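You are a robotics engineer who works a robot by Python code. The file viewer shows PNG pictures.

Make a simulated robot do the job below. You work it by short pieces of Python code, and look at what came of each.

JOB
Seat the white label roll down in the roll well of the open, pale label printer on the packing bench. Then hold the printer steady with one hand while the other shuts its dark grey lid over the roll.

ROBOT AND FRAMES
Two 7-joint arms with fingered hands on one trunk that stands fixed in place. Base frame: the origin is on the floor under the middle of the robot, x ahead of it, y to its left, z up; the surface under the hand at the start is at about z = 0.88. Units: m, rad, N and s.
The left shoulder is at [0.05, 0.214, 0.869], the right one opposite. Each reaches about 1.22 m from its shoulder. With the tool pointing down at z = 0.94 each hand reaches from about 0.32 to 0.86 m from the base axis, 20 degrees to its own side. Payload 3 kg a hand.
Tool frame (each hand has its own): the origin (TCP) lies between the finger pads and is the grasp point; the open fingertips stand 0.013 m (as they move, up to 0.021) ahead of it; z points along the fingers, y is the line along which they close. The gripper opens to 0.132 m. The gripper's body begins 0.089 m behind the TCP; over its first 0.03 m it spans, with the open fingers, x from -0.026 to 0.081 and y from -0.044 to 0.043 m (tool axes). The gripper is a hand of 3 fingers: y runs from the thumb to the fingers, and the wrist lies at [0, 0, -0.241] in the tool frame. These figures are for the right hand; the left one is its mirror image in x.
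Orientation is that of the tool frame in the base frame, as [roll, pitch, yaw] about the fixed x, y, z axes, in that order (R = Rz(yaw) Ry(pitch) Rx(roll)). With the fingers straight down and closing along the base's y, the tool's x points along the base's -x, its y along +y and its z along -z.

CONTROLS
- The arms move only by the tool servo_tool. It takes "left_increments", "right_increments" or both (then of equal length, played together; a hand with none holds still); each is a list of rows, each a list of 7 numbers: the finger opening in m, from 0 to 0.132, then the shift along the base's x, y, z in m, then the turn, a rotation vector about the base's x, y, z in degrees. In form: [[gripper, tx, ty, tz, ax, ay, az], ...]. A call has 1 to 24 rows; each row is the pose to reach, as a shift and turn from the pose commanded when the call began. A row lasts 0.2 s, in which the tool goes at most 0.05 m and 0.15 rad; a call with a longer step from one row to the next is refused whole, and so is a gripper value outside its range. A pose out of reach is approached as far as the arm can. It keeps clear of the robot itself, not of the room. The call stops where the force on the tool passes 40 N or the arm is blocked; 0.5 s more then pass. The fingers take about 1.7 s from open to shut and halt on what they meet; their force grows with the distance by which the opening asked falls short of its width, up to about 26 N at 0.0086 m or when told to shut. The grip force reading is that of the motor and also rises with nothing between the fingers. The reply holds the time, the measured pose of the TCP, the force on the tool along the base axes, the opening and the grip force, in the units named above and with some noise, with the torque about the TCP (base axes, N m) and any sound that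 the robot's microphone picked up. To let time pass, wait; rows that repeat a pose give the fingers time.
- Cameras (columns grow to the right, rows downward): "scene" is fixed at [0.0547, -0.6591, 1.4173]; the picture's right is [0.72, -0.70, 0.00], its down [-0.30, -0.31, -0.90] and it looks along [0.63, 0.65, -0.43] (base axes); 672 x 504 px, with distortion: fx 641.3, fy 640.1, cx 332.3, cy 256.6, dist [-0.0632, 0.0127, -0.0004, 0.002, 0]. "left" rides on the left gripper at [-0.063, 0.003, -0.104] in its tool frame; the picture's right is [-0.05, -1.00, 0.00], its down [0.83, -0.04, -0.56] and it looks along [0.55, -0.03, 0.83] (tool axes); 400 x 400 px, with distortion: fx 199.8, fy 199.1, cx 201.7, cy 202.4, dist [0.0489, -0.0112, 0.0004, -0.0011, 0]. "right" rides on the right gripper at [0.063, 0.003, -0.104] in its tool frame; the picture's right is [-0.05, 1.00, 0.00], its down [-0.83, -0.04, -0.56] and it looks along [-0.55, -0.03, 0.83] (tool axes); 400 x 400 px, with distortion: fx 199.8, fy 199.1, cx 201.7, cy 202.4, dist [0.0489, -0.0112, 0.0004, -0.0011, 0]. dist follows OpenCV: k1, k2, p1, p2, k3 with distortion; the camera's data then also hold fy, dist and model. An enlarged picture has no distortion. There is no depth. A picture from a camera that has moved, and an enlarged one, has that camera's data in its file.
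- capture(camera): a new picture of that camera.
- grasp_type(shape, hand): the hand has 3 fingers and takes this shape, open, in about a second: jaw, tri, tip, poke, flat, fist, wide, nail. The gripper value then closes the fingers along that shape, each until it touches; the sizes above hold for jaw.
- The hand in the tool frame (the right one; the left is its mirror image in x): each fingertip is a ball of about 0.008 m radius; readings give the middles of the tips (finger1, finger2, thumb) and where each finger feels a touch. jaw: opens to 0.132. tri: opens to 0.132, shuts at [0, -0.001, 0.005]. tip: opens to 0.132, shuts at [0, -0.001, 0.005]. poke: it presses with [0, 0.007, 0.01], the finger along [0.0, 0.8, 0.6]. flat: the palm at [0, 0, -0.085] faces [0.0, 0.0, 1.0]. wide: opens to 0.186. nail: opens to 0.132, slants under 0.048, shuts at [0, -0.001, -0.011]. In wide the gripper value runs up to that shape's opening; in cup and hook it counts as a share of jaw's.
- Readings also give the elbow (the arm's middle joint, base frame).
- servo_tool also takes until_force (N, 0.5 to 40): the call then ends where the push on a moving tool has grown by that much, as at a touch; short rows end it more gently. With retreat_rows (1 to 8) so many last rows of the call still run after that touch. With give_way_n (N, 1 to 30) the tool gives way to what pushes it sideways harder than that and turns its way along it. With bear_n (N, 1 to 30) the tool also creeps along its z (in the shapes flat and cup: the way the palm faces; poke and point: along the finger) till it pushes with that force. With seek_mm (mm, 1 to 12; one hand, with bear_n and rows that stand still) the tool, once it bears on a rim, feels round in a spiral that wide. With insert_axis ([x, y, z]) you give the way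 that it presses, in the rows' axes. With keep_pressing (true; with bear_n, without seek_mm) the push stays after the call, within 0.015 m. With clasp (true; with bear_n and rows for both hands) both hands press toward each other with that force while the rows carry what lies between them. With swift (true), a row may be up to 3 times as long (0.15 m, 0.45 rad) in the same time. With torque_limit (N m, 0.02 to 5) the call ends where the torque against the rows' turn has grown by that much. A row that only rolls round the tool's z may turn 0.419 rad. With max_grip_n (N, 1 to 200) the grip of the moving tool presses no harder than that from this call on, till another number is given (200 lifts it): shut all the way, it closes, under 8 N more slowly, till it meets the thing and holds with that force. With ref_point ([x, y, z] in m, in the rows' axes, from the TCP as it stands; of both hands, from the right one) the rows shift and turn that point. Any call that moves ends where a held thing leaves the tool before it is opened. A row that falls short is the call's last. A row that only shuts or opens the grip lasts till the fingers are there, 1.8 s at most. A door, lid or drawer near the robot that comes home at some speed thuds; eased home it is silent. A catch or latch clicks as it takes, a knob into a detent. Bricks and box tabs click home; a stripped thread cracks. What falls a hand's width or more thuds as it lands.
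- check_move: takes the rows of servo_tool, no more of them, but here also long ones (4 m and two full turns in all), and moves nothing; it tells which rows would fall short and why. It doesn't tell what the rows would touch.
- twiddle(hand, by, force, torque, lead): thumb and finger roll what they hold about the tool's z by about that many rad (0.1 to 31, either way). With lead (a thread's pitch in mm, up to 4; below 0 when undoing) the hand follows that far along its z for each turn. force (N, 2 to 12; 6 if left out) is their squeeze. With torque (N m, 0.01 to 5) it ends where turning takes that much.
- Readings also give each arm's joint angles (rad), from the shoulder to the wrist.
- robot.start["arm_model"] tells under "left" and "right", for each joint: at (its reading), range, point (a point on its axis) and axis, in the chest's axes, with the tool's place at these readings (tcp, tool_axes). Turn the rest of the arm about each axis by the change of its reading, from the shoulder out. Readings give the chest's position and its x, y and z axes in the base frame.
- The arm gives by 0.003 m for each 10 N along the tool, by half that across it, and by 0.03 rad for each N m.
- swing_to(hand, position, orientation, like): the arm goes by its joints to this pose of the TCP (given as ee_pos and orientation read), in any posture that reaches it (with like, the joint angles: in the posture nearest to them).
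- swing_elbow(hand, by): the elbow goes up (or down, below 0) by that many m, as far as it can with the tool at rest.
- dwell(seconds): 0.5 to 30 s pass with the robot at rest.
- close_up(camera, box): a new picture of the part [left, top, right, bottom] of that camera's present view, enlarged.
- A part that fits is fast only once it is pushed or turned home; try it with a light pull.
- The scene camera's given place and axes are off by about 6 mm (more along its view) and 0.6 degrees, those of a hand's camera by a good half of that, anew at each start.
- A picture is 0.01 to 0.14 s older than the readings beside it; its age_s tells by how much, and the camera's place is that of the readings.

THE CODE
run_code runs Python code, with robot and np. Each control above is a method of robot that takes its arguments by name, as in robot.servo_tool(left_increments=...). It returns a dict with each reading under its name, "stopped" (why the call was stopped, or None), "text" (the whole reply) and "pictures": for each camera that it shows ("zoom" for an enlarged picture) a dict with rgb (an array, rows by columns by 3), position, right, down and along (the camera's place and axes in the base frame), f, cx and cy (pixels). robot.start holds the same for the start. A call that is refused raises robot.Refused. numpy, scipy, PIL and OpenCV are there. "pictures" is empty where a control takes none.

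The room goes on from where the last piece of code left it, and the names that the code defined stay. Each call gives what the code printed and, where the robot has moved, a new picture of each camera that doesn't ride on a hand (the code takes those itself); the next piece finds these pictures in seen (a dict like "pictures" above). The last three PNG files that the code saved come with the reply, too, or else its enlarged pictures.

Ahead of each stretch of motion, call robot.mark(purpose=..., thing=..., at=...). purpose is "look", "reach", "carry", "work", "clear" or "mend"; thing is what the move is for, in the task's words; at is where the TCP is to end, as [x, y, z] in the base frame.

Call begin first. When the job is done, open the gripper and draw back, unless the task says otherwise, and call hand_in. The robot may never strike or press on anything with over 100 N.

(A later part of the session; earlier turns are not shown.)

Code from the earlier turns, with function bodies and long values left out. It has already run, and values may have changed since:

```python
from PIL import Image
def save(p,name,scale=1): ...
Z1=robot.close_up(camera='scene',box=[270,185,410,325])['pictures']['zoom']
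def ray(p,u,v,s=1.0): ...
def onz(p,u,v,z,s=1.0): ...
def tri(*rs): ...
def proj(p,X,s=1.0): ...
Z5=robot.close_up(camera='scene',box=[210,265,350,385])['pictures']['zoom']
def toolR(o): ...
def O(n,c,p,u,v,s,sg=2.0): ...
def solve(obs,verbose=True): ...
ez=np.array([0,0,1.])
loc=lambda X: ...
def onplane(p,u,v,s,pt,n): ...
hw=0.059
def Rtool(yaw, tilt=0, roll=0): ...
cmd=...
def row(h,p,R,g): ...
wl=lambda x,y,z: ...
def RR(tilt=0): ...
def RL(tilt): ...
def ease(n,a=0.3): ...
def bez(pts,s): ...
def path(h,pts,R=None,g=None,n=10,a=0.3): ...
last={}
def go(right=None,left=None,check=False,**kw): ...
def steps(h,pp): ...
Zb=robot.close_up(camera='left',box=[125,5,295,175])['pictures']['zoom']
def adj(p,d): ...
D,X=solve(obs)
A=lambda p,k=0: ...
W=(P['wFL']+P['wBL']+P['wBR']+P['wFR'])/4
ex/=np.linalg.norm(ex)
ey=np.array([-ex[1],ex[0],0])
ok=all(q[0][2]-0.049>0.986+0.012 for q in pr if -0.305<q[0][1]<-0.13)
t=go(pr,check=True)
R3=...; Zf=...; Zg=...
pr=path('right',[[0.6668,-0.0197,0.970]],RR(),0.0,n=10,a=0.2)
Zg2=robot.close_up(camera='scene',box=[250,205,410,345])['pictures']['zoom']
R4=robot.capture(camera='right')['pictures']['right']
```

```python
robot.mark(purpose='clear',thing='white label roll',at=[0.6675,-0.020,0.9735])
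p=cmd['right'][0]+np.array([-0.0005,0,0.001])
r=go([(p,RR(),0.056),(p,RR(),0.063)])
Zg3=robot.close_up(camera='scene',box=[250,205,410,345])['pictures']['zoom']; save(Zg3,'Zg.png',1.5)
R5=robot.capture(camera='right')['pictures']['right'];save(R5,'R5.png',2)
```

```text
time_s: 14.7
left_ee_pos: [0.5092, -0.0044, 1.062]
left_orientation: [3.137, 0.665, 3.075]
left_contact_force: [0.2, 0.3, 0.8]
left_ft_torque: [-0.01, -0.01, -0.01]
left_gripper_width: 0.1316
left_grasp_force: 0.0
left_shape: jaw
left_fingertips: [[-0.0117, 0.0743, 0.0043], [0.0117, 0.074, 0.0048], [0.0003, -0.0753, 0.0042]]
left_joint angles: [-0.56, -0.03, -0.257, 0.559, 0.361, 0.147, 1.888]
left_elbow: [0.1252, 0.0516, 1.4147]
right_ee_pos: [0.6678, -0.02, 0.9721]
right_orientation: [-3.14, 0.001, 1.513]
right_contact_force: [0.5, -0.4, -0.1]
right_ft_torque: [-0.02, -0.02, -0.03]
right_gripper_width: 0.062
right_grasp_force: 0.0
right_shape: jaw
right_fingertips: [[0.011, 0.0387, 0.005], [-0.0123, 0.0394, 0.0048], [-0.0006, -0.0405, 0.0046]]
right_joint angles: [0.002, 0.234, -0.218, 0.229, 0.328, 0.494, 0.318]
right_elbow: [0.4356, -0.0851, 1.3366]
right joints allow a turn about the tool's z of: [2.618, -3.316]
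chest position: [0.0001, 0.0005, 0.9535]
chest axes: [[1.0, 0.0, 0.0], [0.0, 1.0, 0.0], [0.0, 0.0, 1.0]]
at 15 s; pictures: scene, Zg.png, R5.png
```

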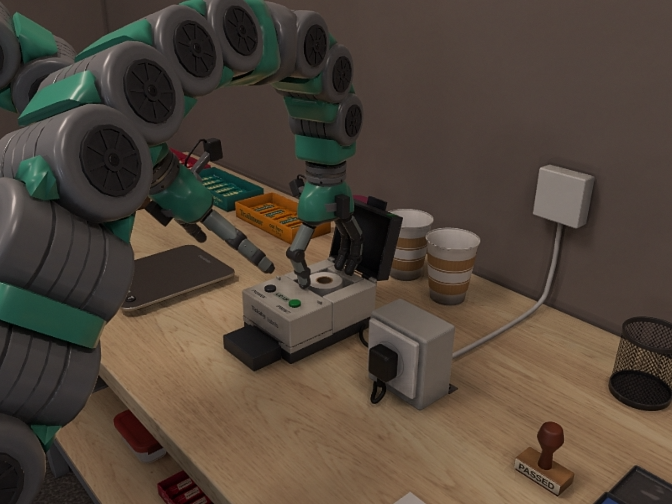

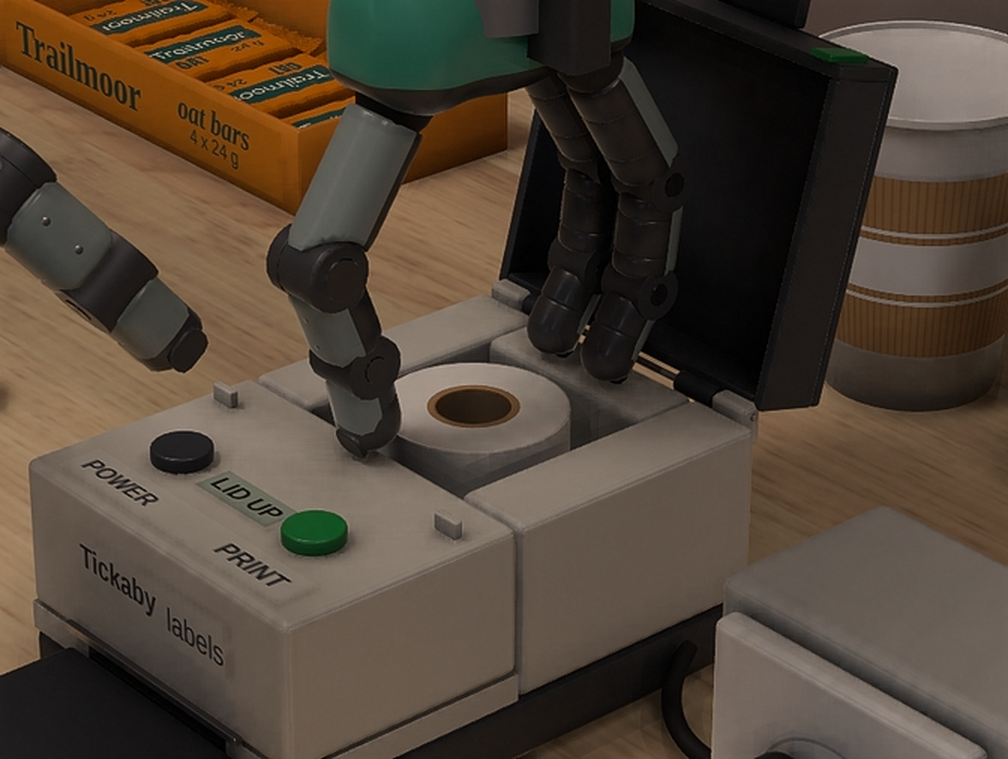

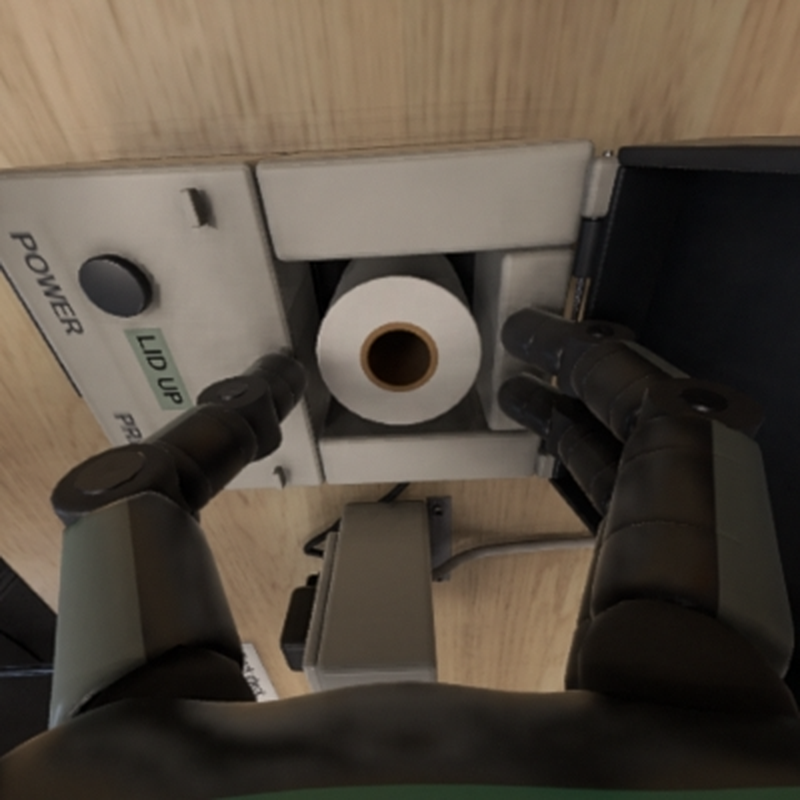

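```python
print('roll',loc(tri(ray(A(R5,1),399,356,2),ray(A(Zg3),474,405,1.5))[0]))
wl=lambda x,y,z:W+ex*x+ey*y+ez*z
YAW=-3.4
n=14;s=ease(n,0.3)
ps=bez([cmd['right'][0],wl(0,0,0.11),wl(0.005,0,0.15),wl(0.04,0,0.145),wl(0.093,0,0.138)],s)
pr=[(ps[i],RR(13*np.clip((s[i]-0.25)/0.75,0,1)),0.063+(0.052-0.063)*s[i]) for i in range(n)]
for q in pr: print(loc(q[0]),loc(q[0]+q[1].apply([0,q[2]/2+0.008,0.005])))
pl=path('left',[wl(-0.15,0,0.045),wl(-0.128,0,0.015)],RL(45),0.132,n=n)
t=go(pr,pl,check=True);print(steps('right',pr),steps('left',pl),t)
```

```text
roll [0.0002 0.0016 0.003 ]
[ 0.0003 -0.0001  0.0206] [ 0.0397 -0.0001  0.0156]
[ 0.0003 -0.0001  0.0274] [ 0.0395 -0.0001  0.0224]
[ 0.0004 -0.0001  0.0403] [ 0.0393 -0.0001  0.0353]
[ 0.0008 -0.0001  0.058 ] [ 0.0392 -0.0001  0.053 ]
[ 0.0019 -0.0001  0.0769] [ 0.0398 -0.0001  0.0725]
[ 0.0041 -0.      0.0957] [ 0.0416 -0.      0.0925]
[ 0.0087 -0.      0.1141] [ 0.0458 -0.      0.1119]
[ 0.0183 -0.      0.1304] [ 0.0548 -0.      0.1292]
[ 0.0345 -0.      0.1398] [ 0.0705 -0.      0.1396]
[ 0.0533 -0.      0.1418] [ 0.0887 -0.      0.1427]
[ 0.0709 -0.      0.1407] [ 0.1058 -0.      0.1424]
[ 0.0836 -0.      0.1392] [ 0.1182 -0.      0.1416]
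[ 0.0904 -0.      0.1383] [ 0.1247 -0.      0.141 ]
[0.093 0.    0.138] [ 0.1273 -0.      0.1408]
(np.float64(0.018960991953316183), 0.029603176050448782) (np.float64(0.009338613701017085), 0.011960001369964664) every row is in reach
left fingertips at the last pose, as now bent (base frame): [[0.555, 0.062, 0.977], [0.538, 0.063, 0.96], [0.537, -0.086, 0.969]]
right fingertips at the last pose, as now bent (base frame): [[0.799, -0.016, 1.097], [0.798, -0.04, 1.097], [0.722, -0.023, 1.08]]
at 15 s; pictures: scene
```

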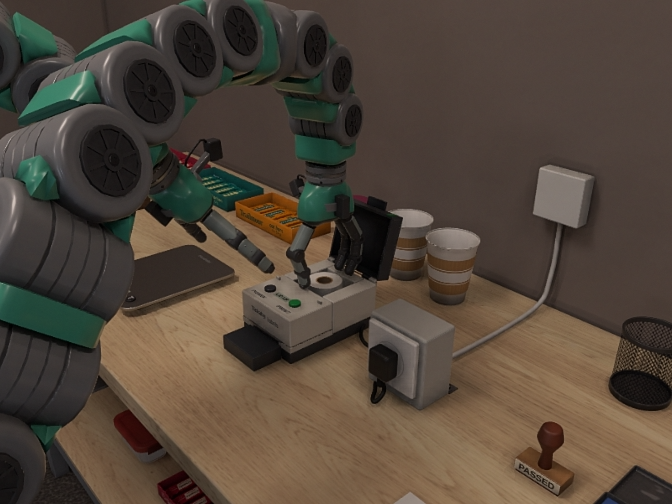

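```python
ps=bez([cmd['right'][0],wl(0,0,0.11),wl(0.005,0,0.147),wl(0.045,0,0.142),wl(0.093,0,0.131)],s)
pr=[(ps[i],RR(13*np.clip((s[i]-0.25)/0.75,0,1)),0.063+(0.052-0.063)*s[i]) for i in range(n)]
t=go(pr,pl,check=True)
assert t.startswith('every'),t
robot.mark(purpose='reach',thing='label printer and its dark grey lid',at=[float(x) for x in pr[-1][0]])
r=go(pr,pl)
R6=robot.capture(camera='right')['pictures']['right'];save(R6,'R6.png',2)
L6=robot.capture(camera='left')['pictures']['left'];save(L6,'L6.png',2)
Zh=robot.close_up(camera='scene',box=[215,150,435,360])['pictures']['zoom']; save(Zh,'Zh.png',1.5)
```

```text
time_s: 18.0
left_ee_pos: [0.5391, -0.011, 0.9721]
left_orientation: [3.135, 0.78, 3.074]
left_contact_force: [0.4, -0.4, 0.4]
left_ft_torque: [0.02, -0.01, 0.0]
left_gripper_width: 0.1316
left_grasp_force: 0.2
left_shape: jaw
left_fingertips: [[-0.0117, 0.0743, 0.0043], [0.0117, 0.074, 0.0048], [0.0003, -0.0753, 0.0042]]
left_joint angles: [-0.658, 0.031, -0.262, 0.618, 0.442, -0.012, 1.936]
left_elbow: [0.171, 0.0077, 1.3558]
right_ee_pos: [0.7599, -0.0245, 1.0869]
right_orientation: [2.912, -0.002, 1.512]
right_contact_force: [-0.7, 1.1, 0.9]
right_ft_torque: [0.03, 0.0, 0.01]
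right_gripper_width: 0.0523
right_grasp_force: 0.0
right_shape: jaw
right_fingertips: [[0.0119, 0.0342, 0.0052], [-0.0117, 0.0339, 0.0054], [0.0, -0.0358, 0.0038]]
right_joint angles: [0.063, 0.276, -0.209, 0.089, 0.202, 0.562, 0.389]
right_elbow: [0.4589, -0.1017, 1.3466]
left joints allow a turn about the tool's z of: [3.491, -2.793]
right joints allow a turn about the tool's z of: [2.618, -3.491]
chest position: [0.0001, 0.0005, 0.9535]
chest axes: [[1.0, 0.0, 0.0], [0.0, 1.0, 0.0], [0.0, 0.0, 1.0]]
at 18 s; pictures: scene, R6.png, L6.png, Zh.png
```

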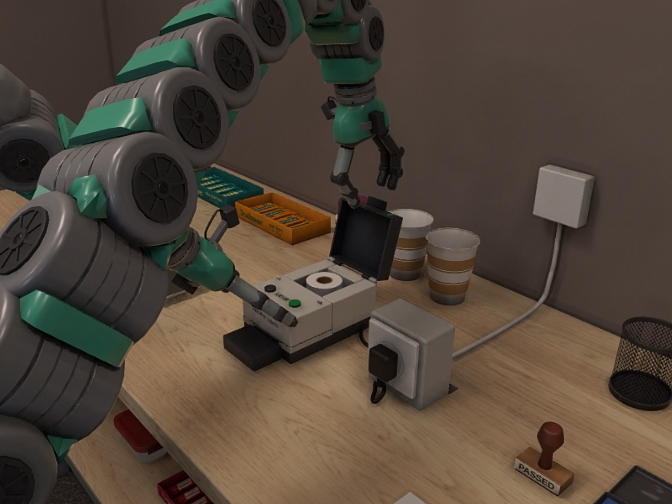

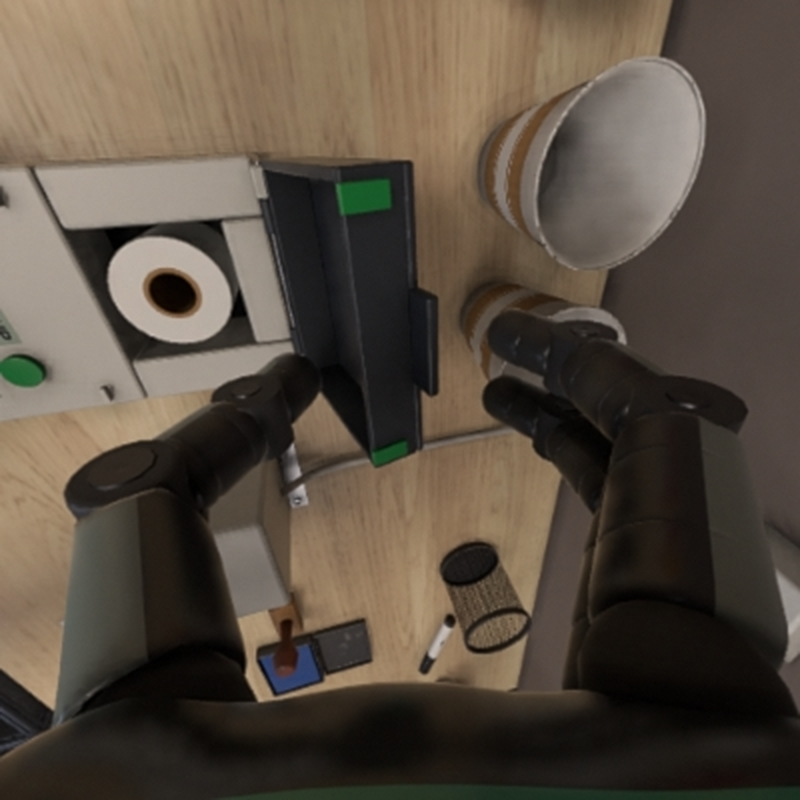

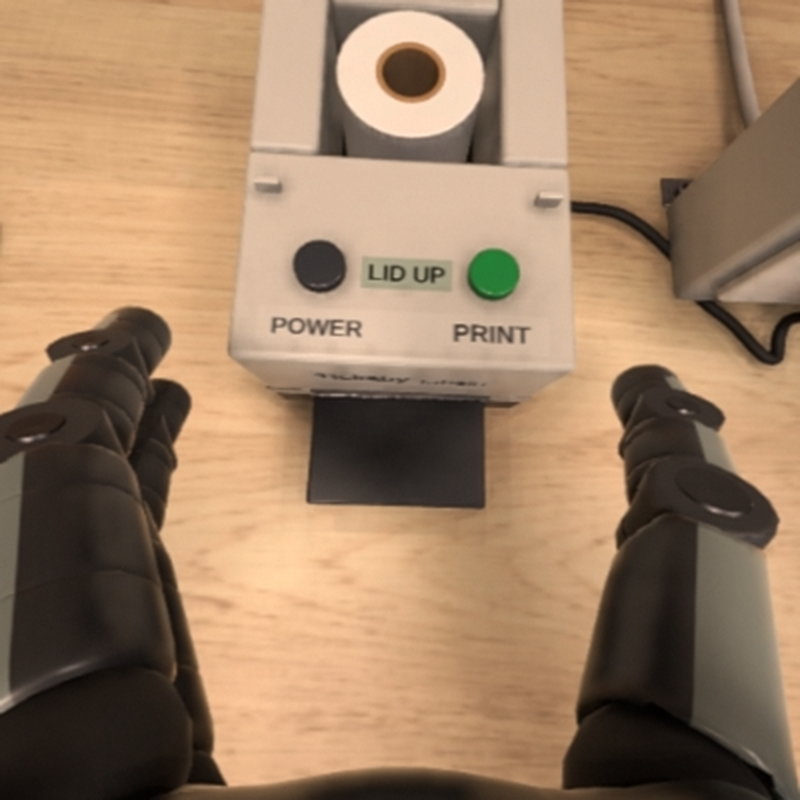

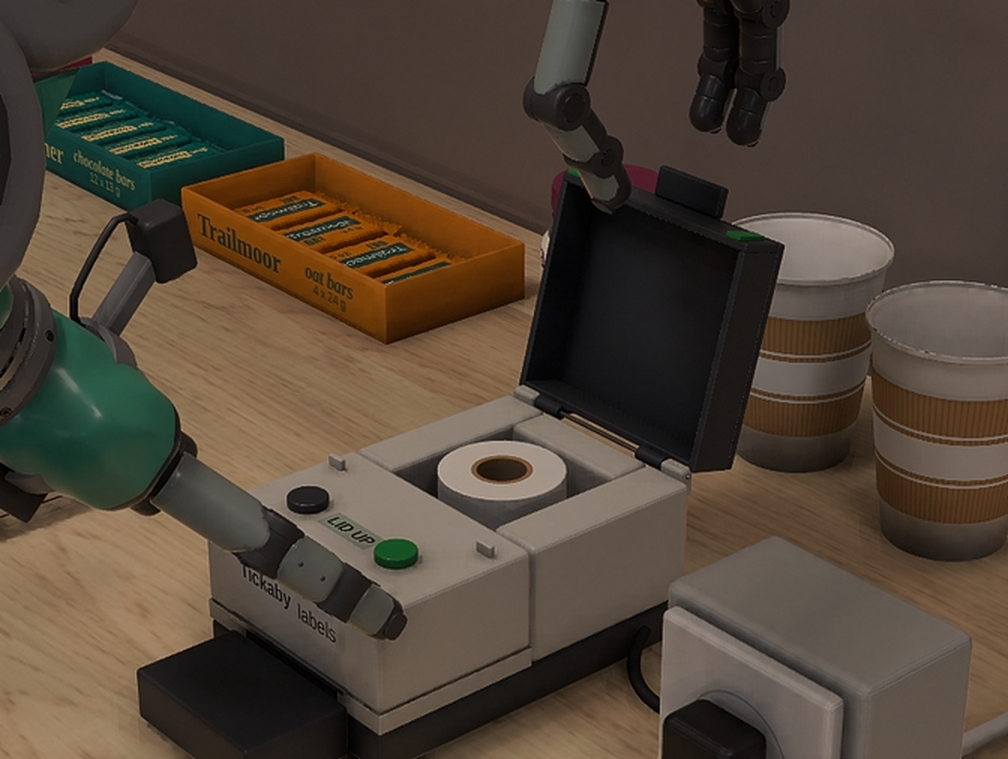

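```python
pL=np.array(last['left_ee_pos']);RLm=toolR(last['left_orientation'])
for n,(u,v) in dict(FL=(228,353),FR=(575,369)).items():
    Xw=onz(A(L6,2),u,v,0.9565,2);print(n,loc(Xw),'tool',RLm.T@(Xw-pL))
print('left tcp',loc(pL))
for t,uv in zip(last['left_fingertips'],[0,0,0]): print('tip proj',proj(A(L6,2),pL+RLm@np.array(t),2),proj(L6,pL+RLm@np.array(t),2))
print('pw',loc(tri(ray(A(L6,2),320,263,2),ray(A(Z5),445,141,1.5))[0]))
Zi=robot.close_up(camera='right',box=[110,60,290,240])['pictures']['zoom']
Image.fromarray(np.clip((Zi['rgb']/255.)**0.7*255,0,255).astype('uint8')).resize((1000,1000),Image.LANCZOS).save('Zi.png')
for n,(a,b) in dict(tabLb=((437,293),(722,57)),tabRb=((437,393),(813,92)),lidOutR=((422,449),(897,176)),lidRimR=((370,462),(838,182))).items():
    Xw,e=tri(ray(A(R6,1),*a,2),ray(A(Zg),*b,1.5));print(n,loc(Xw),e)
Xw,e=tri(ray(A(R6,1),334,168,2),ray(A(Z1),514,67,1.5));print('rimL',loc(Xw),e)
Xw,e=tri(ray(A(R6,1),255,158,2),ray(A(Zb,2),221,74,2.5));print('hingeL',loc(Xw),e)
print('hingeR',loc(X['hR']))
```

```text
FL [-0.1125  0.0591  0.0009] tool [-0.0001  0.0578  0.0225]
FR [-0.1131 -0.0584  0.0009] tool [-0.0004 -0.0598  0.022 ]
left tcp [-0.1286  0.0013  0.0165]
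tip proj [134.1457 341.4343] [138.7988 332.0977]
tip proj [160.7512 409.8632] [164.5601 401.3047]
tip proj [645.9209 401.0441] [647.172  393.2799]
pw [-0.0814  0.03    0.0063]
tabLb [0.1116 0.0196 0.1114] [0.0008769816527807554, 0.0008769816527808171]
tabRb [ 0.1107 -0.0197  0.112 ] [0.0004979274488649851, 0.0004979274488650611]
lidOutR [ 0.1068 -0.0579  0.0988] [0.0002934647873898372, 0.00029346478738959364]
lidRimR [ 0.0823 -0.0571  0.1026] [0.0012459333611709272, 0.0012459333611709222]
rimL [0.0835 0.057  0.1044] [0.0009741313834754106, 0.0009741313834756109]
hingeL [0.055  0.0574 0.0054] [0.0012122732921005298, 0.0012122732921005372]
hingeR [ 0.0564 -0.0566  0.0036]
at 18 s; pictures: Zi.png
```

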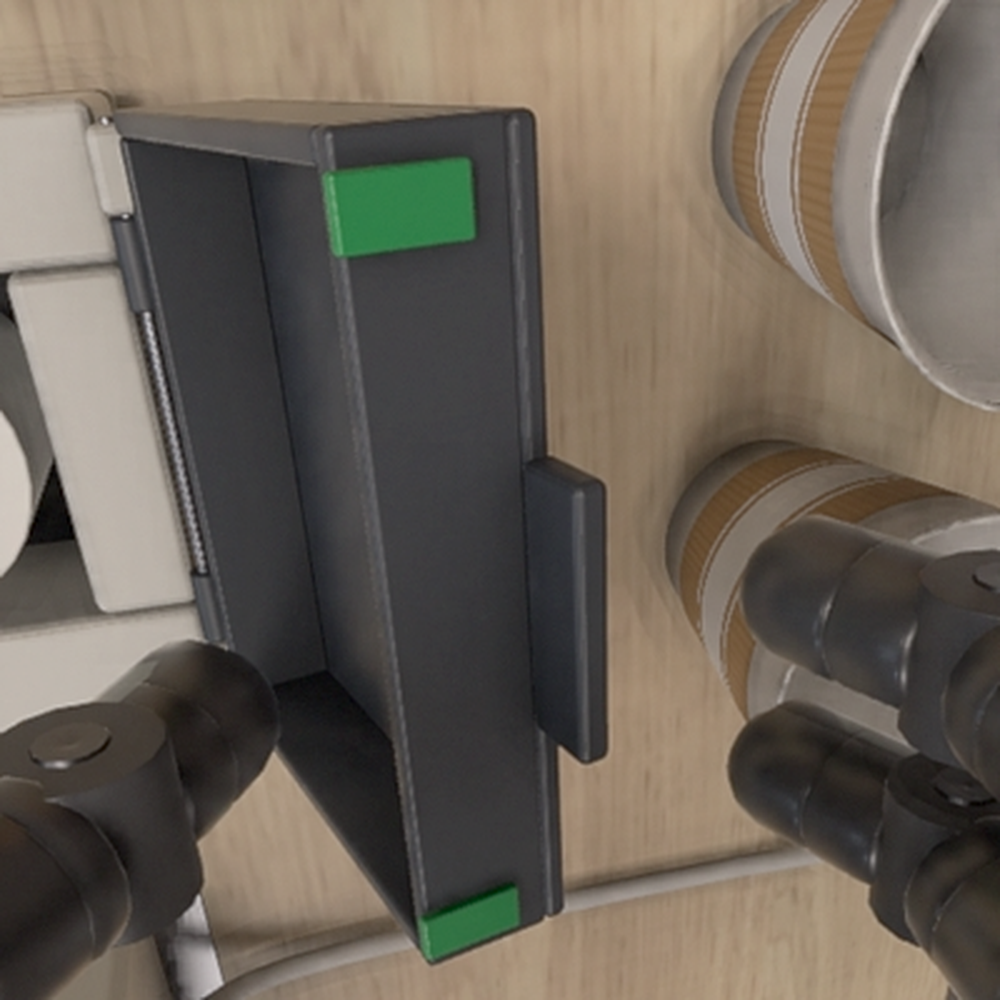

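```python
Ph=np.array([0.6666,-0.0202,1.02]);Rh=toolR([-3.14,0.001,1.513])
for n_,(u,v) in dict(tip=(382,365),dj=(368,308),mj=(318,215),base=(387,52)).items():
    print(n_,Rh.T@(onplane(A(Zg),u,v,1.5,Ph,Rh[:,0])-Ph))
pL=np.array(last['left_ee_pos']);RLm=toolR(last['left_orientation'])
for n_,(u,v,y) in dict(camA=(198,268,-0.014),camB=(181,208,-0.014),camC=(163,284,-0.014)).items():
    print(n_,RLm.T@(onplane(A(Zh),u,v,1.5,pL+RLm[:,1]*y,RLm[:,1])-pL))
H=np.array([0.055,0.0045])
TH=[105,90,75,60,45,30,15,0]
SCH=dict(t=[13,10,7,6,3,-2,-7,-10],u=[0.096,0.097,0.099,0.099,0.097,0.095,0.093,0.092],sep=[0.069,0.054,0.047,0.044,0.039,0.039,0.039,0.039],n=[0.038,0.034,0.034,0.034,0.034,0.035,0.036,0.036])
from scipy.interpolate import PchipInterpolator as PC
def lidpose(th):
    f={k:float(PC(TH[::-1],v[::-1])(np.clip(th,0,105))) for k,v in SCH.items()}
    a=np.radians(th);U=np.array([-np.cos(a),np.sin(a)]);N=np.array([np.sin(a),np.cos(a)])
    F=H+U*f['u']+N*f['n'];t=np.radians(f['t']);yt=np.array([np.cos(t),np.sin(t)]);zt_=np.array([np.sin(t),-np.cos(t)])
    C=F-yt*(f['sep']/2-0.0005)-zt_*0.005
    T=F-yt*f['sep']-zt_*0.001
    return C,f['t'],f['sep']-0.017,np.array([(T-H)@U,(T-H)@N]),yt,zt_
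for th in range(105,-1,-7):
    C,t,g,T,yt,zt_=lidpose(th)
    gap=min(np.linalg.norm(T-np.array([min(T[0],0.1045),np.clip(T[1],0,0.026)])),np.linalg.norm(T-np.array([min(T[0],0.118),np.clip(T[1],0.022,0.026)])))-0.008
    print(th,C,round(t,1),round(g,3),'T',T,'gap',round(gap,4),'mj',C-yt*0.056-zt_*0.045,'body',C-yt*0.044-zt_*0.089)
gl=(wl(-0.0995,0,-0.0155),RL(47),0.132)
rr=[(wl(lidpose(th)[0][0],0,lidpose(th)[0][1]),RR(lidpose(th)[1]),lidpose(th)[2]) for th in range(105,-1,-7)]
print(go(rr,[gl]*len(rr),check=True))
```

```text
tip [ 0.     -0.0333  0.0031]
dj [ 0.     -0.038  -0.0154]
mj [-0.     -0.0547 -0.0471]
base [-0.     -0.0309 -0.0873]
camA [-0.0691 -0.014  -0.1101]
camB [-0.0823 -0.014  -0.1316]
camC [-0.0568 -0.014  -0.1191]
105 [0.0823 0.0846] 13.0 0.052 T [ 0.0645 -0.0234] gap 0.0154 mj [0.0176 0.1159] body [0.0194 0.1614]
98 [0.0732 0.0939] 11.6 0.044 T [ 0.0769 -0.0222] gap 0.0142 mj [0.0093 0.1267] body [0.0122 0.1722]
91 [0.0634 0.101 ] 10.2 0.038 T [ 0.0873 -0.0198] gap 0.0118 mj [0.0003 0.1353] body [0.0044 0.1808]
84 [0.0533 0.1066] 8.7 0.034 T [ 0.0966 -0.0166] gap 0.0086 mj [-0.0088  0.1427] body [-0.0036  0.188 ]
77 [0.0421 0.1106] 7.2 0.031 T [ 0.1047 -0.0133] gap 0.0053 mj [-0.0191  0.1481] body [-0.0128  0.1933]
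70 [0.0302 0.1115] 6.6 0.029 T [ 0.1106 -0.0104] gap 0.0041 mj [-0.0306  0.1498] body [-0.0238  0.1949]
63 [0.0181 0.1107] 6.2 0.028 T [ 0.1158 -0.0074] gap 0.0055 mj [-0.0425  0.1494] body [-0.0353  0.1944]
56 [0.0068 0.1084] 5.5 0.026 T [ 0.12   -0.0029] gap 0.0078 mj [-0.0532  0.1479] body [-0.0455  0.1928]
49 [-0.003   0.1041] 4.0 0.023 T [0.1223 0.0029] gap 0.0098 mj [-0.062   0.1451] body [-0.0531  0.1899]
42 [-0.0132  0.0987] 2.2 0.022 T [0.1253 0.0076] gap 0.0081 mj [-0.0708  0.1416] body [-0.0605  0.186 ]
35 [-0.0225  0.0928] -0.2 0.022 T [0.1283 0.0132] gap 0.0055 mj [-0.0783  0.138 ] body [-0.0661  0.182 ]
28 [-0.0309  0.0859] -2.7 0.022 T [0.1304 0.0194] gap 0.0047 mj [-0.0847  0.1335] body [-0.0707  0.1769]
21 [-0.0381  0.0781] -5.2 0.022 T [0.1315 0.0261] gap 0.0055 mj [-0.0899  0.128 ] body [-0.0739  0.1708]
14 [-0.0447  0.0693] -7.2 0.022 T [0.1318 0.0324] gap 0.0072 mj [-0.0945  0.121 ] body [-0.0771  0.1631]
7 [-0.0503  0.0593] -8.8 0.022 T [0.1313 0.0382] gap 0.0101 mj [-0.0987  0.1124] body [-0.0801  0.154 ]
0 [-0.0548  0.0487] -10.0 0.022 T [0.1302 0.0438] gap 0.0136 mj [-0.1022  0.1028] body [-0.0827  0.144 ]
every row is in reach
left fingertips at the last pose, as now bent (base frame): [[0.584, 0.06, 0.947], [0.567, 0.061, 0.93], [0.566, -0.088, 0.939]]
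right fingertips at the last pose, as now bent (base frame): [[0.645, -0.007, 0.993], [0.644, -0.031, 0.993], [0.577, -0.015, 1.006]]
at 18 s; pictures: scene
```

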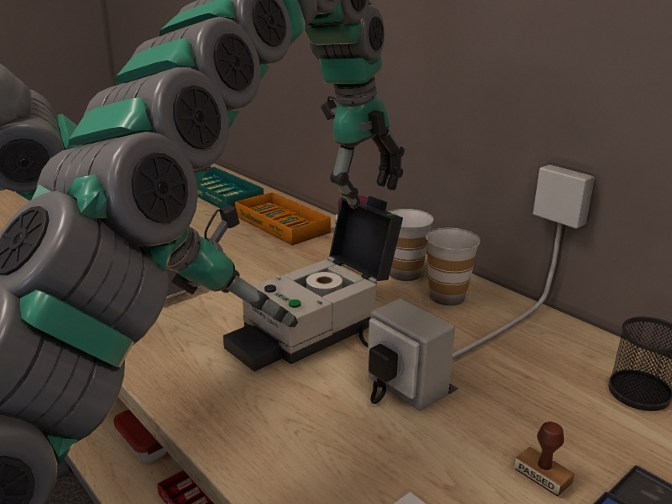

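```python
n=6
pl=path('left',[gl[0]],gl[1],0.132,n=n,a=0.4)
pr=path('right',[wl(0.093,0,0.11),wl(0.090,0,0.09)],RR(13),0.052,n=n,a=0.4)
pl+=[(pl[-1][0],pl[-1][1],0.095)];pr+=[pr[-1]]
t=go(pr,pl,check=True);assert t.startswith('every'),t
robot.mark(purpose='reach',thing='label printer',at=[float(x) for x in gl[0]])
r=go(pr,pl,max_grip_n=15)
R7=robot.capture(camera='right')['pictures']['right'];save(R7,'R7.png',2)
L7=robot.capture(camera='left')['pictures']['left'];save(L7,'L7.png',2)
Zh=robot.close_up(camera='scene',box=[215,150,435,360])['pictures']['zoom']; save(Zh,'Zh.png',1.5)
```

```text
time_s: 20.5
left_ee_pos: [0.565, -0.0132, 0.9424]
left_orientation: [3.133, 0.828, 3.072]
left_contact_force: [-3.8, -5.0, 1.5]
left_ft_torque: [0.09, -0.06, 0.0]
left_gripper_width: 0.1236
left_grasp_force: 14.9
left_shape: jaw
left_fingertips: [[-0.0123, 0.065, 0.0057], [0.012, 0.0648, 0.0063], [0.0003, -0.0735, 0.0046]]
left_touch: [[-0.0117, 0.0593, 0.0042], [0.0102, 0.0599, 0.0044], [-0.0021, -0.0605, -0.0208]]
left_joint angles: [-0.639, 0.068, -0.255, 0.621, 0.461, -0.068, 1.937]
left_elbow: [0.2015, -0.0095, 1.3319]
right_ee_pos: [0.7554, -0.0243, 1.0449]
right_orientation: [2.912, -0.002, 1.512]
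right_contact_force: [0.3, 0.8, -1.0]
right_ft_torque: [0.02, 0.02, 0.01]
right_gripper_width: 0.0523
right_grasp_force: 0.0
right_shape: jaw
right_fingertips: [[0.0119, 0.0342, 0.0052], [-0.0117, 0.0339, 0.0054], [0.0, -0.0358, 0.0038]]
right_joint angles: [0.052, 0.26, -0.22, 0.147, 0.227, 0.503, 0.37]
right_elbow: [0.4513, -0.094, 1.3421]
left joints allow a turn about the tool's z of: [2.793, -2.618]
right joints allow a turn about the tool's z of: [2.618, -3.491]
chest position: [0.0001, 0.0005, 0.9535]
chest axes: [[1.0, -0.0002, 0.0001], [0.0002, 1.0, 0.0001], [-0.0001, -0.0001, 1.0]]
at 21 s; pictures: scene, R7.png, L7.png, Zh.png
```

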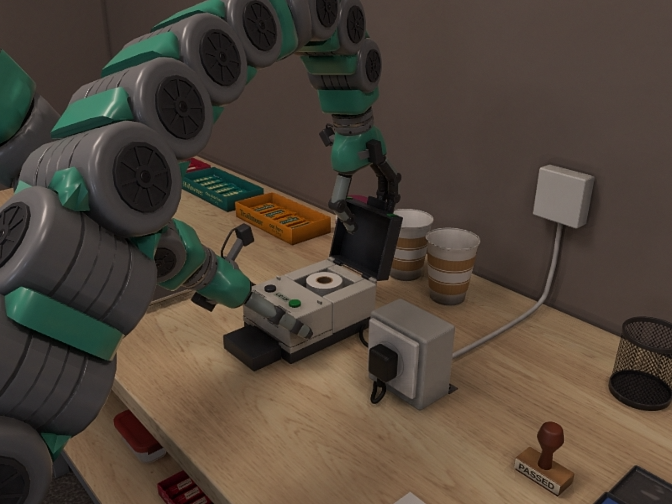

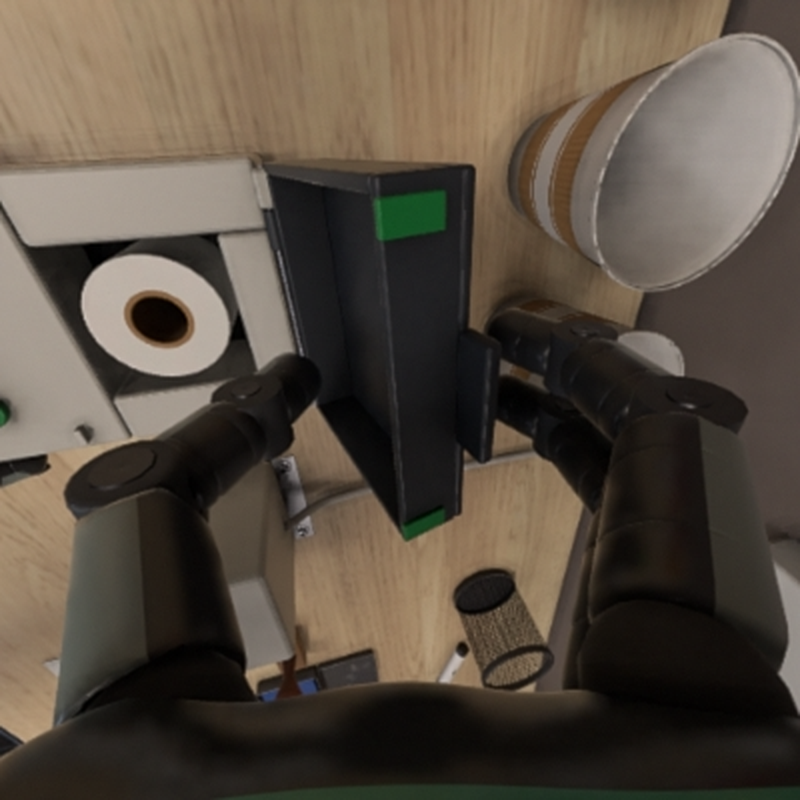

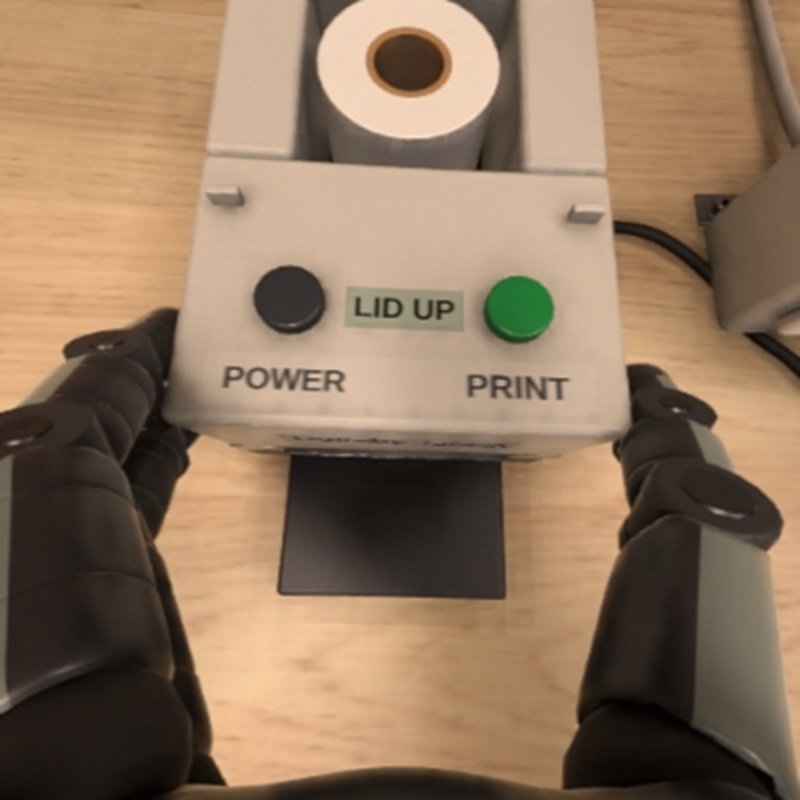

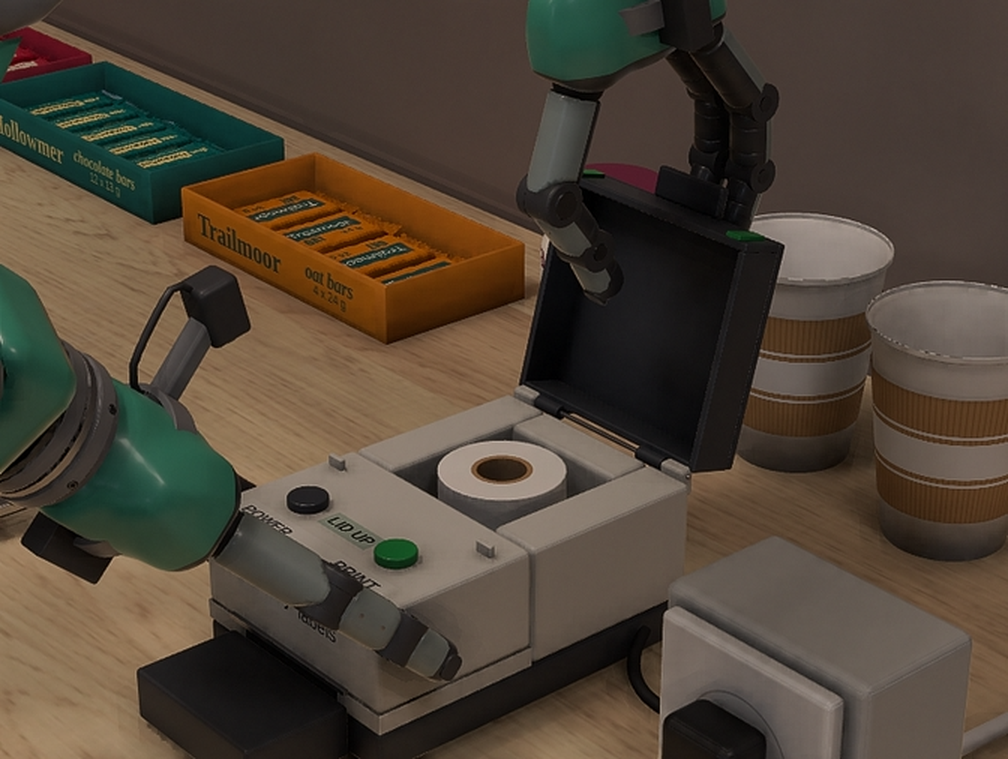

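```python
levels=[0.022,0.026,0.030,0.035,0.040,0.046,0.052]
n=19;s=ease(n,0.22)
ths=109-(109-12)*s
pr=[]
for th in ths:
    C,t,g,T,_,_=lidpose(th)
    if th>105: C=C+(np.array([0.090,0.09])-C)*(th-105)/4
    C=C+np.array([0,0.004])*np.clip((th-88)/17,0,1)*(th<=105)
    gq=min([l for l in levels if l>=g-0.0012]+[0.052])
    pr.append((wl(C[0],0,C[1]),RR(t),gq));print(round(th,1),C,round(t,1),gq)
t=go(pr,check=True);assert t.startswith('every'),t
robot.mark(purpose='work',thing='dark grey lid',at=[float(x) for x in wl(-0.055,0,0.045)])
r=go(pr)
R8=robot.capture(camera='right')['pictures']['right'];save(R8,'R8.png',2)
L8=robot.capture(camera='left')['pictures']['left'];save(L8,'L8.png',2)
Zh=robot.close_up(camera='scene',box=[235,205,405,355])['pictures']['zoom']; save(Zh,'Zh.png',1.5)
```

```text
108.1 [0.0893 0.088 ] 13.0 0.052
105.8 [0.0847 0.085 ] 13.0 0.052
101.4 [0.0778 0.0928] 12.3 0.052
95.5 [0.0697 0.0984] 11.1 0.046
89.1 [0.0608 0.1028] 9.8 0.04
82.8 [0.0514 0.1075] 8.4 0.035
76.4 [0.0411 0.1108] 7.2 0.03
70.0 [0.0303 0.1115] 6.6 0.03
63.7 [0.0192 0.1109] 6.3 0.03
57.3 [0.0087 0.109 ] 5.7 0.026
50.9 [-0.0004  0.1055] 4.4 0.026
44.6 [-0.0095  0.1008] 2.9 0.022
38.2 [-0.0184  0.0956] 0.9 0.022
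31.8 [-0.0264  0.0898] -1.4 0.022
25.5 [-0.0336  0.0832] -3.6 0.022
19.5 [-0.0396  0.0764] -5.7 0.022
15.2 [-0.0436  0.0709] -7.0 0.022
12.9 [-0.0456  0.0677] -7.5 0.022
12.0 [-0.0464  0.0665] -7.7 0.022
time_s: 24.7
left_ee_pos: [0.5654, -0.0135, 0.9422]
left_orientation: [3.128, 0.823, 3.071]
left_contact_force: [-2.4, -3.2, 0.1]
left_ft_torque: [0.26, -0.07, 0.05]
left_gripper_width: 0.12
left_grasp_force: 14.8
left_shape: jaw
left_fingertips: [[-0.0123, 0.065, 0.0057], [0.0121, 0.0634, 0.0066], [0.0001, -0.0717, 0.0037]]
left_touch: [[-0.0127, 0.0589, 0.0068], [0.0102, 0.059, 0.0055], [-0.0021, -0.0601, -0.0221]]
left_joint angles: [-0.637, 0.068, -0.258, 0.62, 0.463, -0.063, 1.937]
left_elbow: [0.2042, -0.0102, 1.3307]
right_ee_pos: [0.621, -0.0186, 1.0202]
right_orientation: [-3.012, 0.002, 1.514]
right_contact_force: [0.6, -0.8, 0.3]
right_ft_torque: [0.0, 0.01, 0.06]
right_gripper_width: 0.0233
right_grasp_force: 0.1
right_shape: jaw
right_fingertips: [[0.0116, 0.0192, 0.0047], [-0.0121, 0.0192, 0.0048], [-0.0001, -0.0196, 0.0043]]
right_joint angles: [-0.03, 0.223, -0.183, 0.209, 0.325, 0.576, 0.333]
right_elbow: [0.4228, -0.0863, 1.3647]
right joints allow a turn about the tool's z of: [2.618, -3.316]
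chest position: [0.0001, 0.0005, 0.9535]
chest axes: [[1.0, 0.0, 0.0], [0.0, 1.0, 0.0], [0.0, 0.0, 1.0]]
at 25 s; pictures: scene, R8.png, L8.png, Zh.png
```

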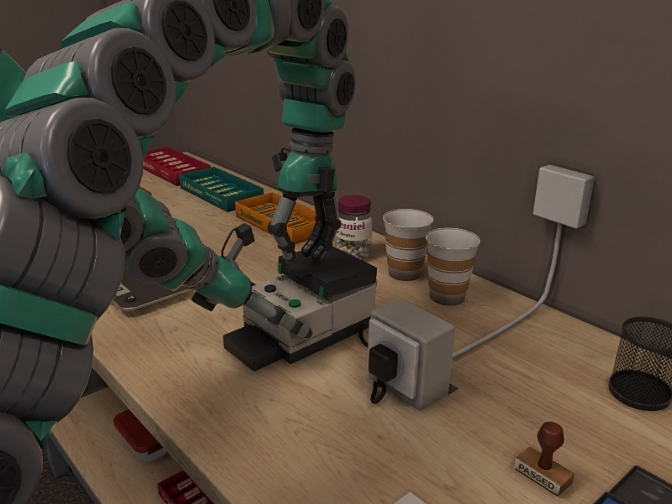

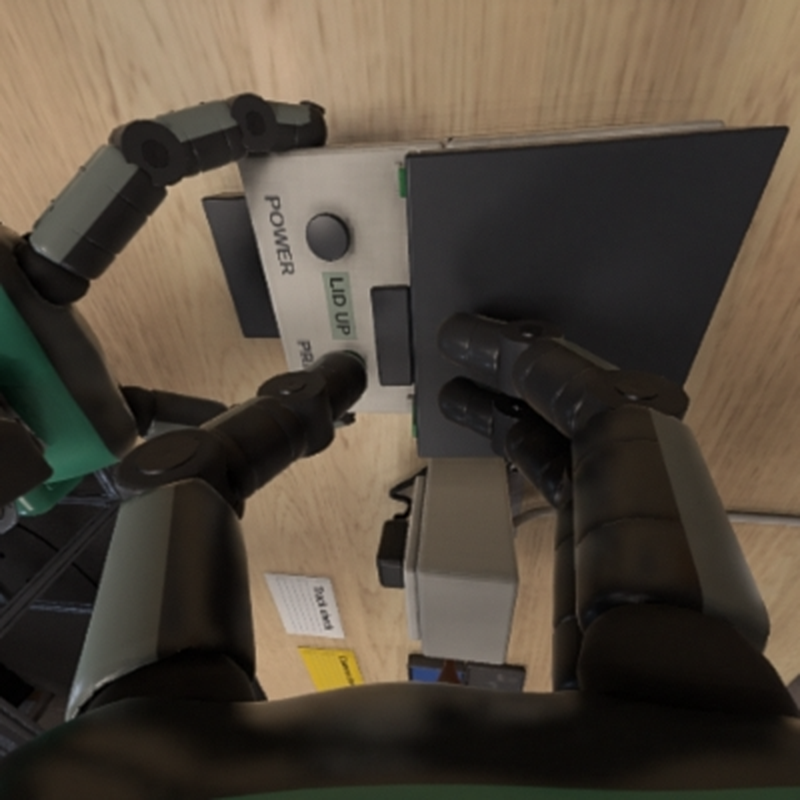

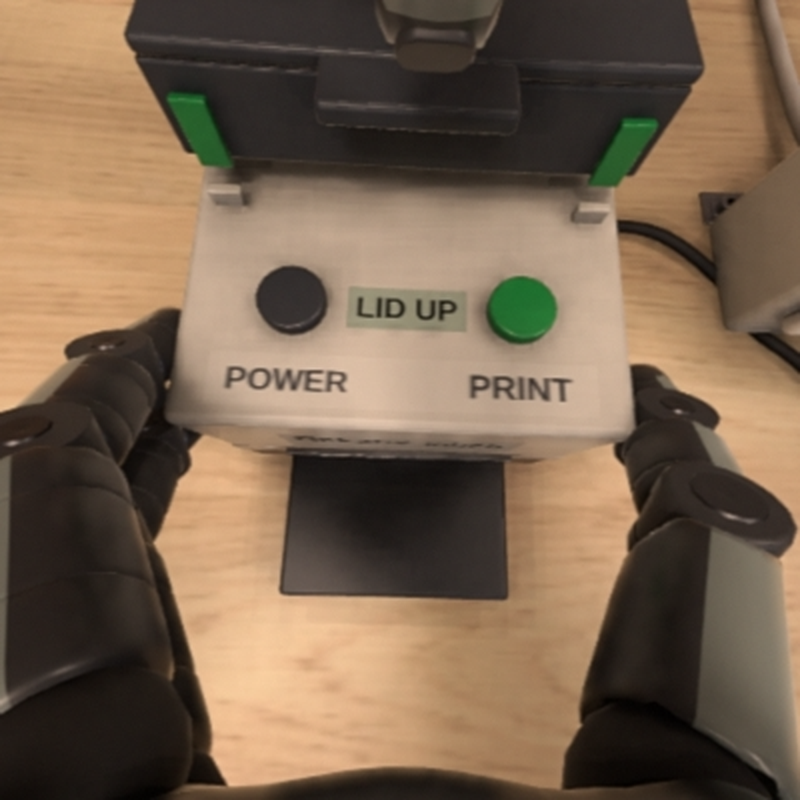

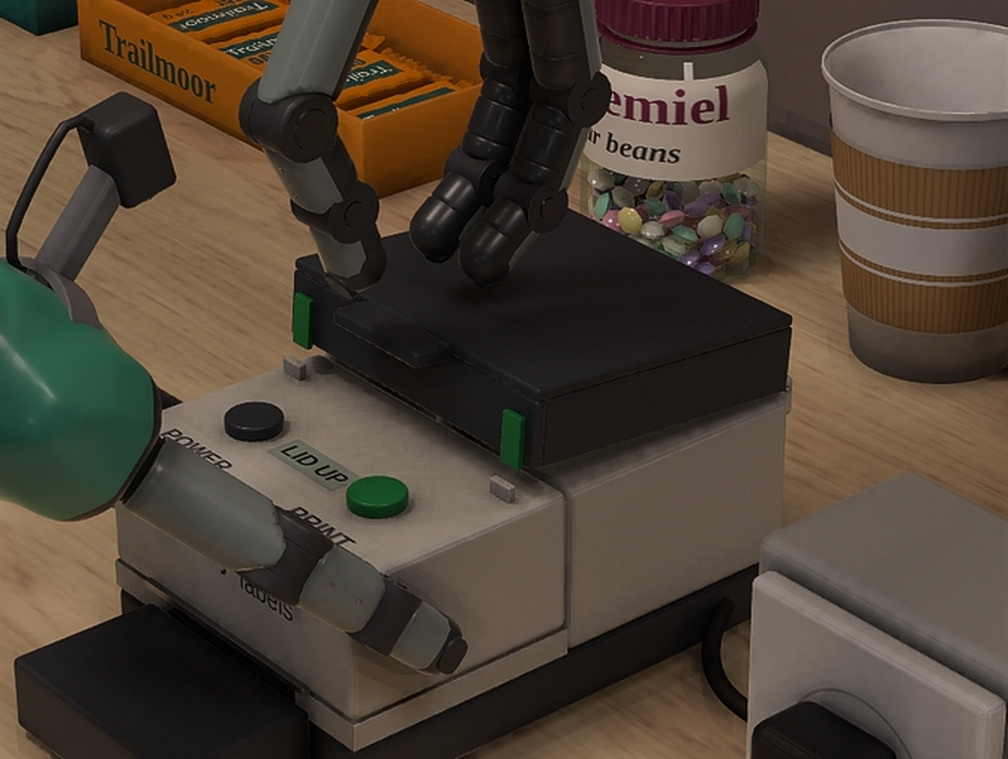

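```python
p0=loc(cmd['right'][0]);print(p0)
zs=[0.063,0.059,0.056,0.0535,0.051,0.049,0.047,0.045,0.043,0.041,0.039,0.037]
pr=[(wl(p0[0]+(-0.053-p0[0])*min(1,(p0[2]-z)/(p0[2]-0.045)),0,z),RR(-7.7-1.3*min(1,(p0[2]-z)/0.02)),0.022) for z in zs]
robot.mark(purpose='work',thing='dark grey lid',at=[float(x) for x in wl(-0.053,0,0.043)])
r=go(pr,until_force=16)
print(loc(np.array(r['right_ee_pos'])))
L9=robot.capture(camera='left')['pictures']['left'];save(L9,'L9.png',2)
Zh=robot.close_up(camera='scene',box=[235,205,405,355])['pictures']['zoom']; save(Zh,'Zh.png',1.5)
```

```text
[-0.0464 -0.      0.0665]
time_s: 27.8
left_ee_pos: [0.5654, -0.0135, 0.942]
left_orientation: [3.125, 0.823, 3.067]
left_contact_force: [-0.6, -0.7, 0.4]
left_ft_torque: [0.1, -0.02, -0.03]
left_gripper_width: 0.1237
left_grasp_force: 15.7
left_shape: jaw
left_fingertips: [[-0.0123, 0.065, 0.0057], [0.0121, 0.0634, 0.0066], [0.0, -0.0738, 0.0038]]
left_touch: [[-0.012, 0.0593, 0.0061], [0.0108, 0.0594, 0.0053], [-0.0014, -0.0607, -0.0206]]
left_joint angles: [-0.639, 0.068, -0.258, 0.62, 0.461, -0.063, 1.937]
left_elbow: [0.2029, -0.0113, 1.3296]
right_ee_pos: [0.6147, -0.0163, 1.0036]
right_orientation: [-2.996, -0.006, 1.514]
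right_contact_force: [1.8, -0.2, 6.5]
right_ft_torque: [-0.08, -0.12, 0.01]
right_gripper_width: 0.0234
right_grasp_force: 0.0
right_shape: jaw
right_fingertips: [[0.0114, 0.02, 0.0042], [-0.0123, 0.0204, 0.0054], [-0.0001, -0.0196, 0.0043]]
right_touch: [[0.0093, 0.0188, 0.0147], [-0.013, 0.0194, 0.0148], -]
right_joint angles: [-0.04, 0.223, -0.182, 0.225, 0.333, 0.56, 0.323]
right_elbow: [0.4233, -0.0866, 1.3564]
right joints allow a turn about the tool's z of: [2.618, -3.316]
chest position: [0.0001, 0.0005, 0.9535]
chest axes: [[1.0, 0.0, 0.0], [0.0, 1.0, 0.0], [0.0, 0.0, 1.0]]
heard: click
stopped in row 12 (right hand): the force on the tool changed by as much as was asked; the commanded pose now lies on the row's line, as far along as the tool got
[-0.0528  0.0005  0.048 ]
at 28 s; pictures: scene, L9.png, Zh.png
```

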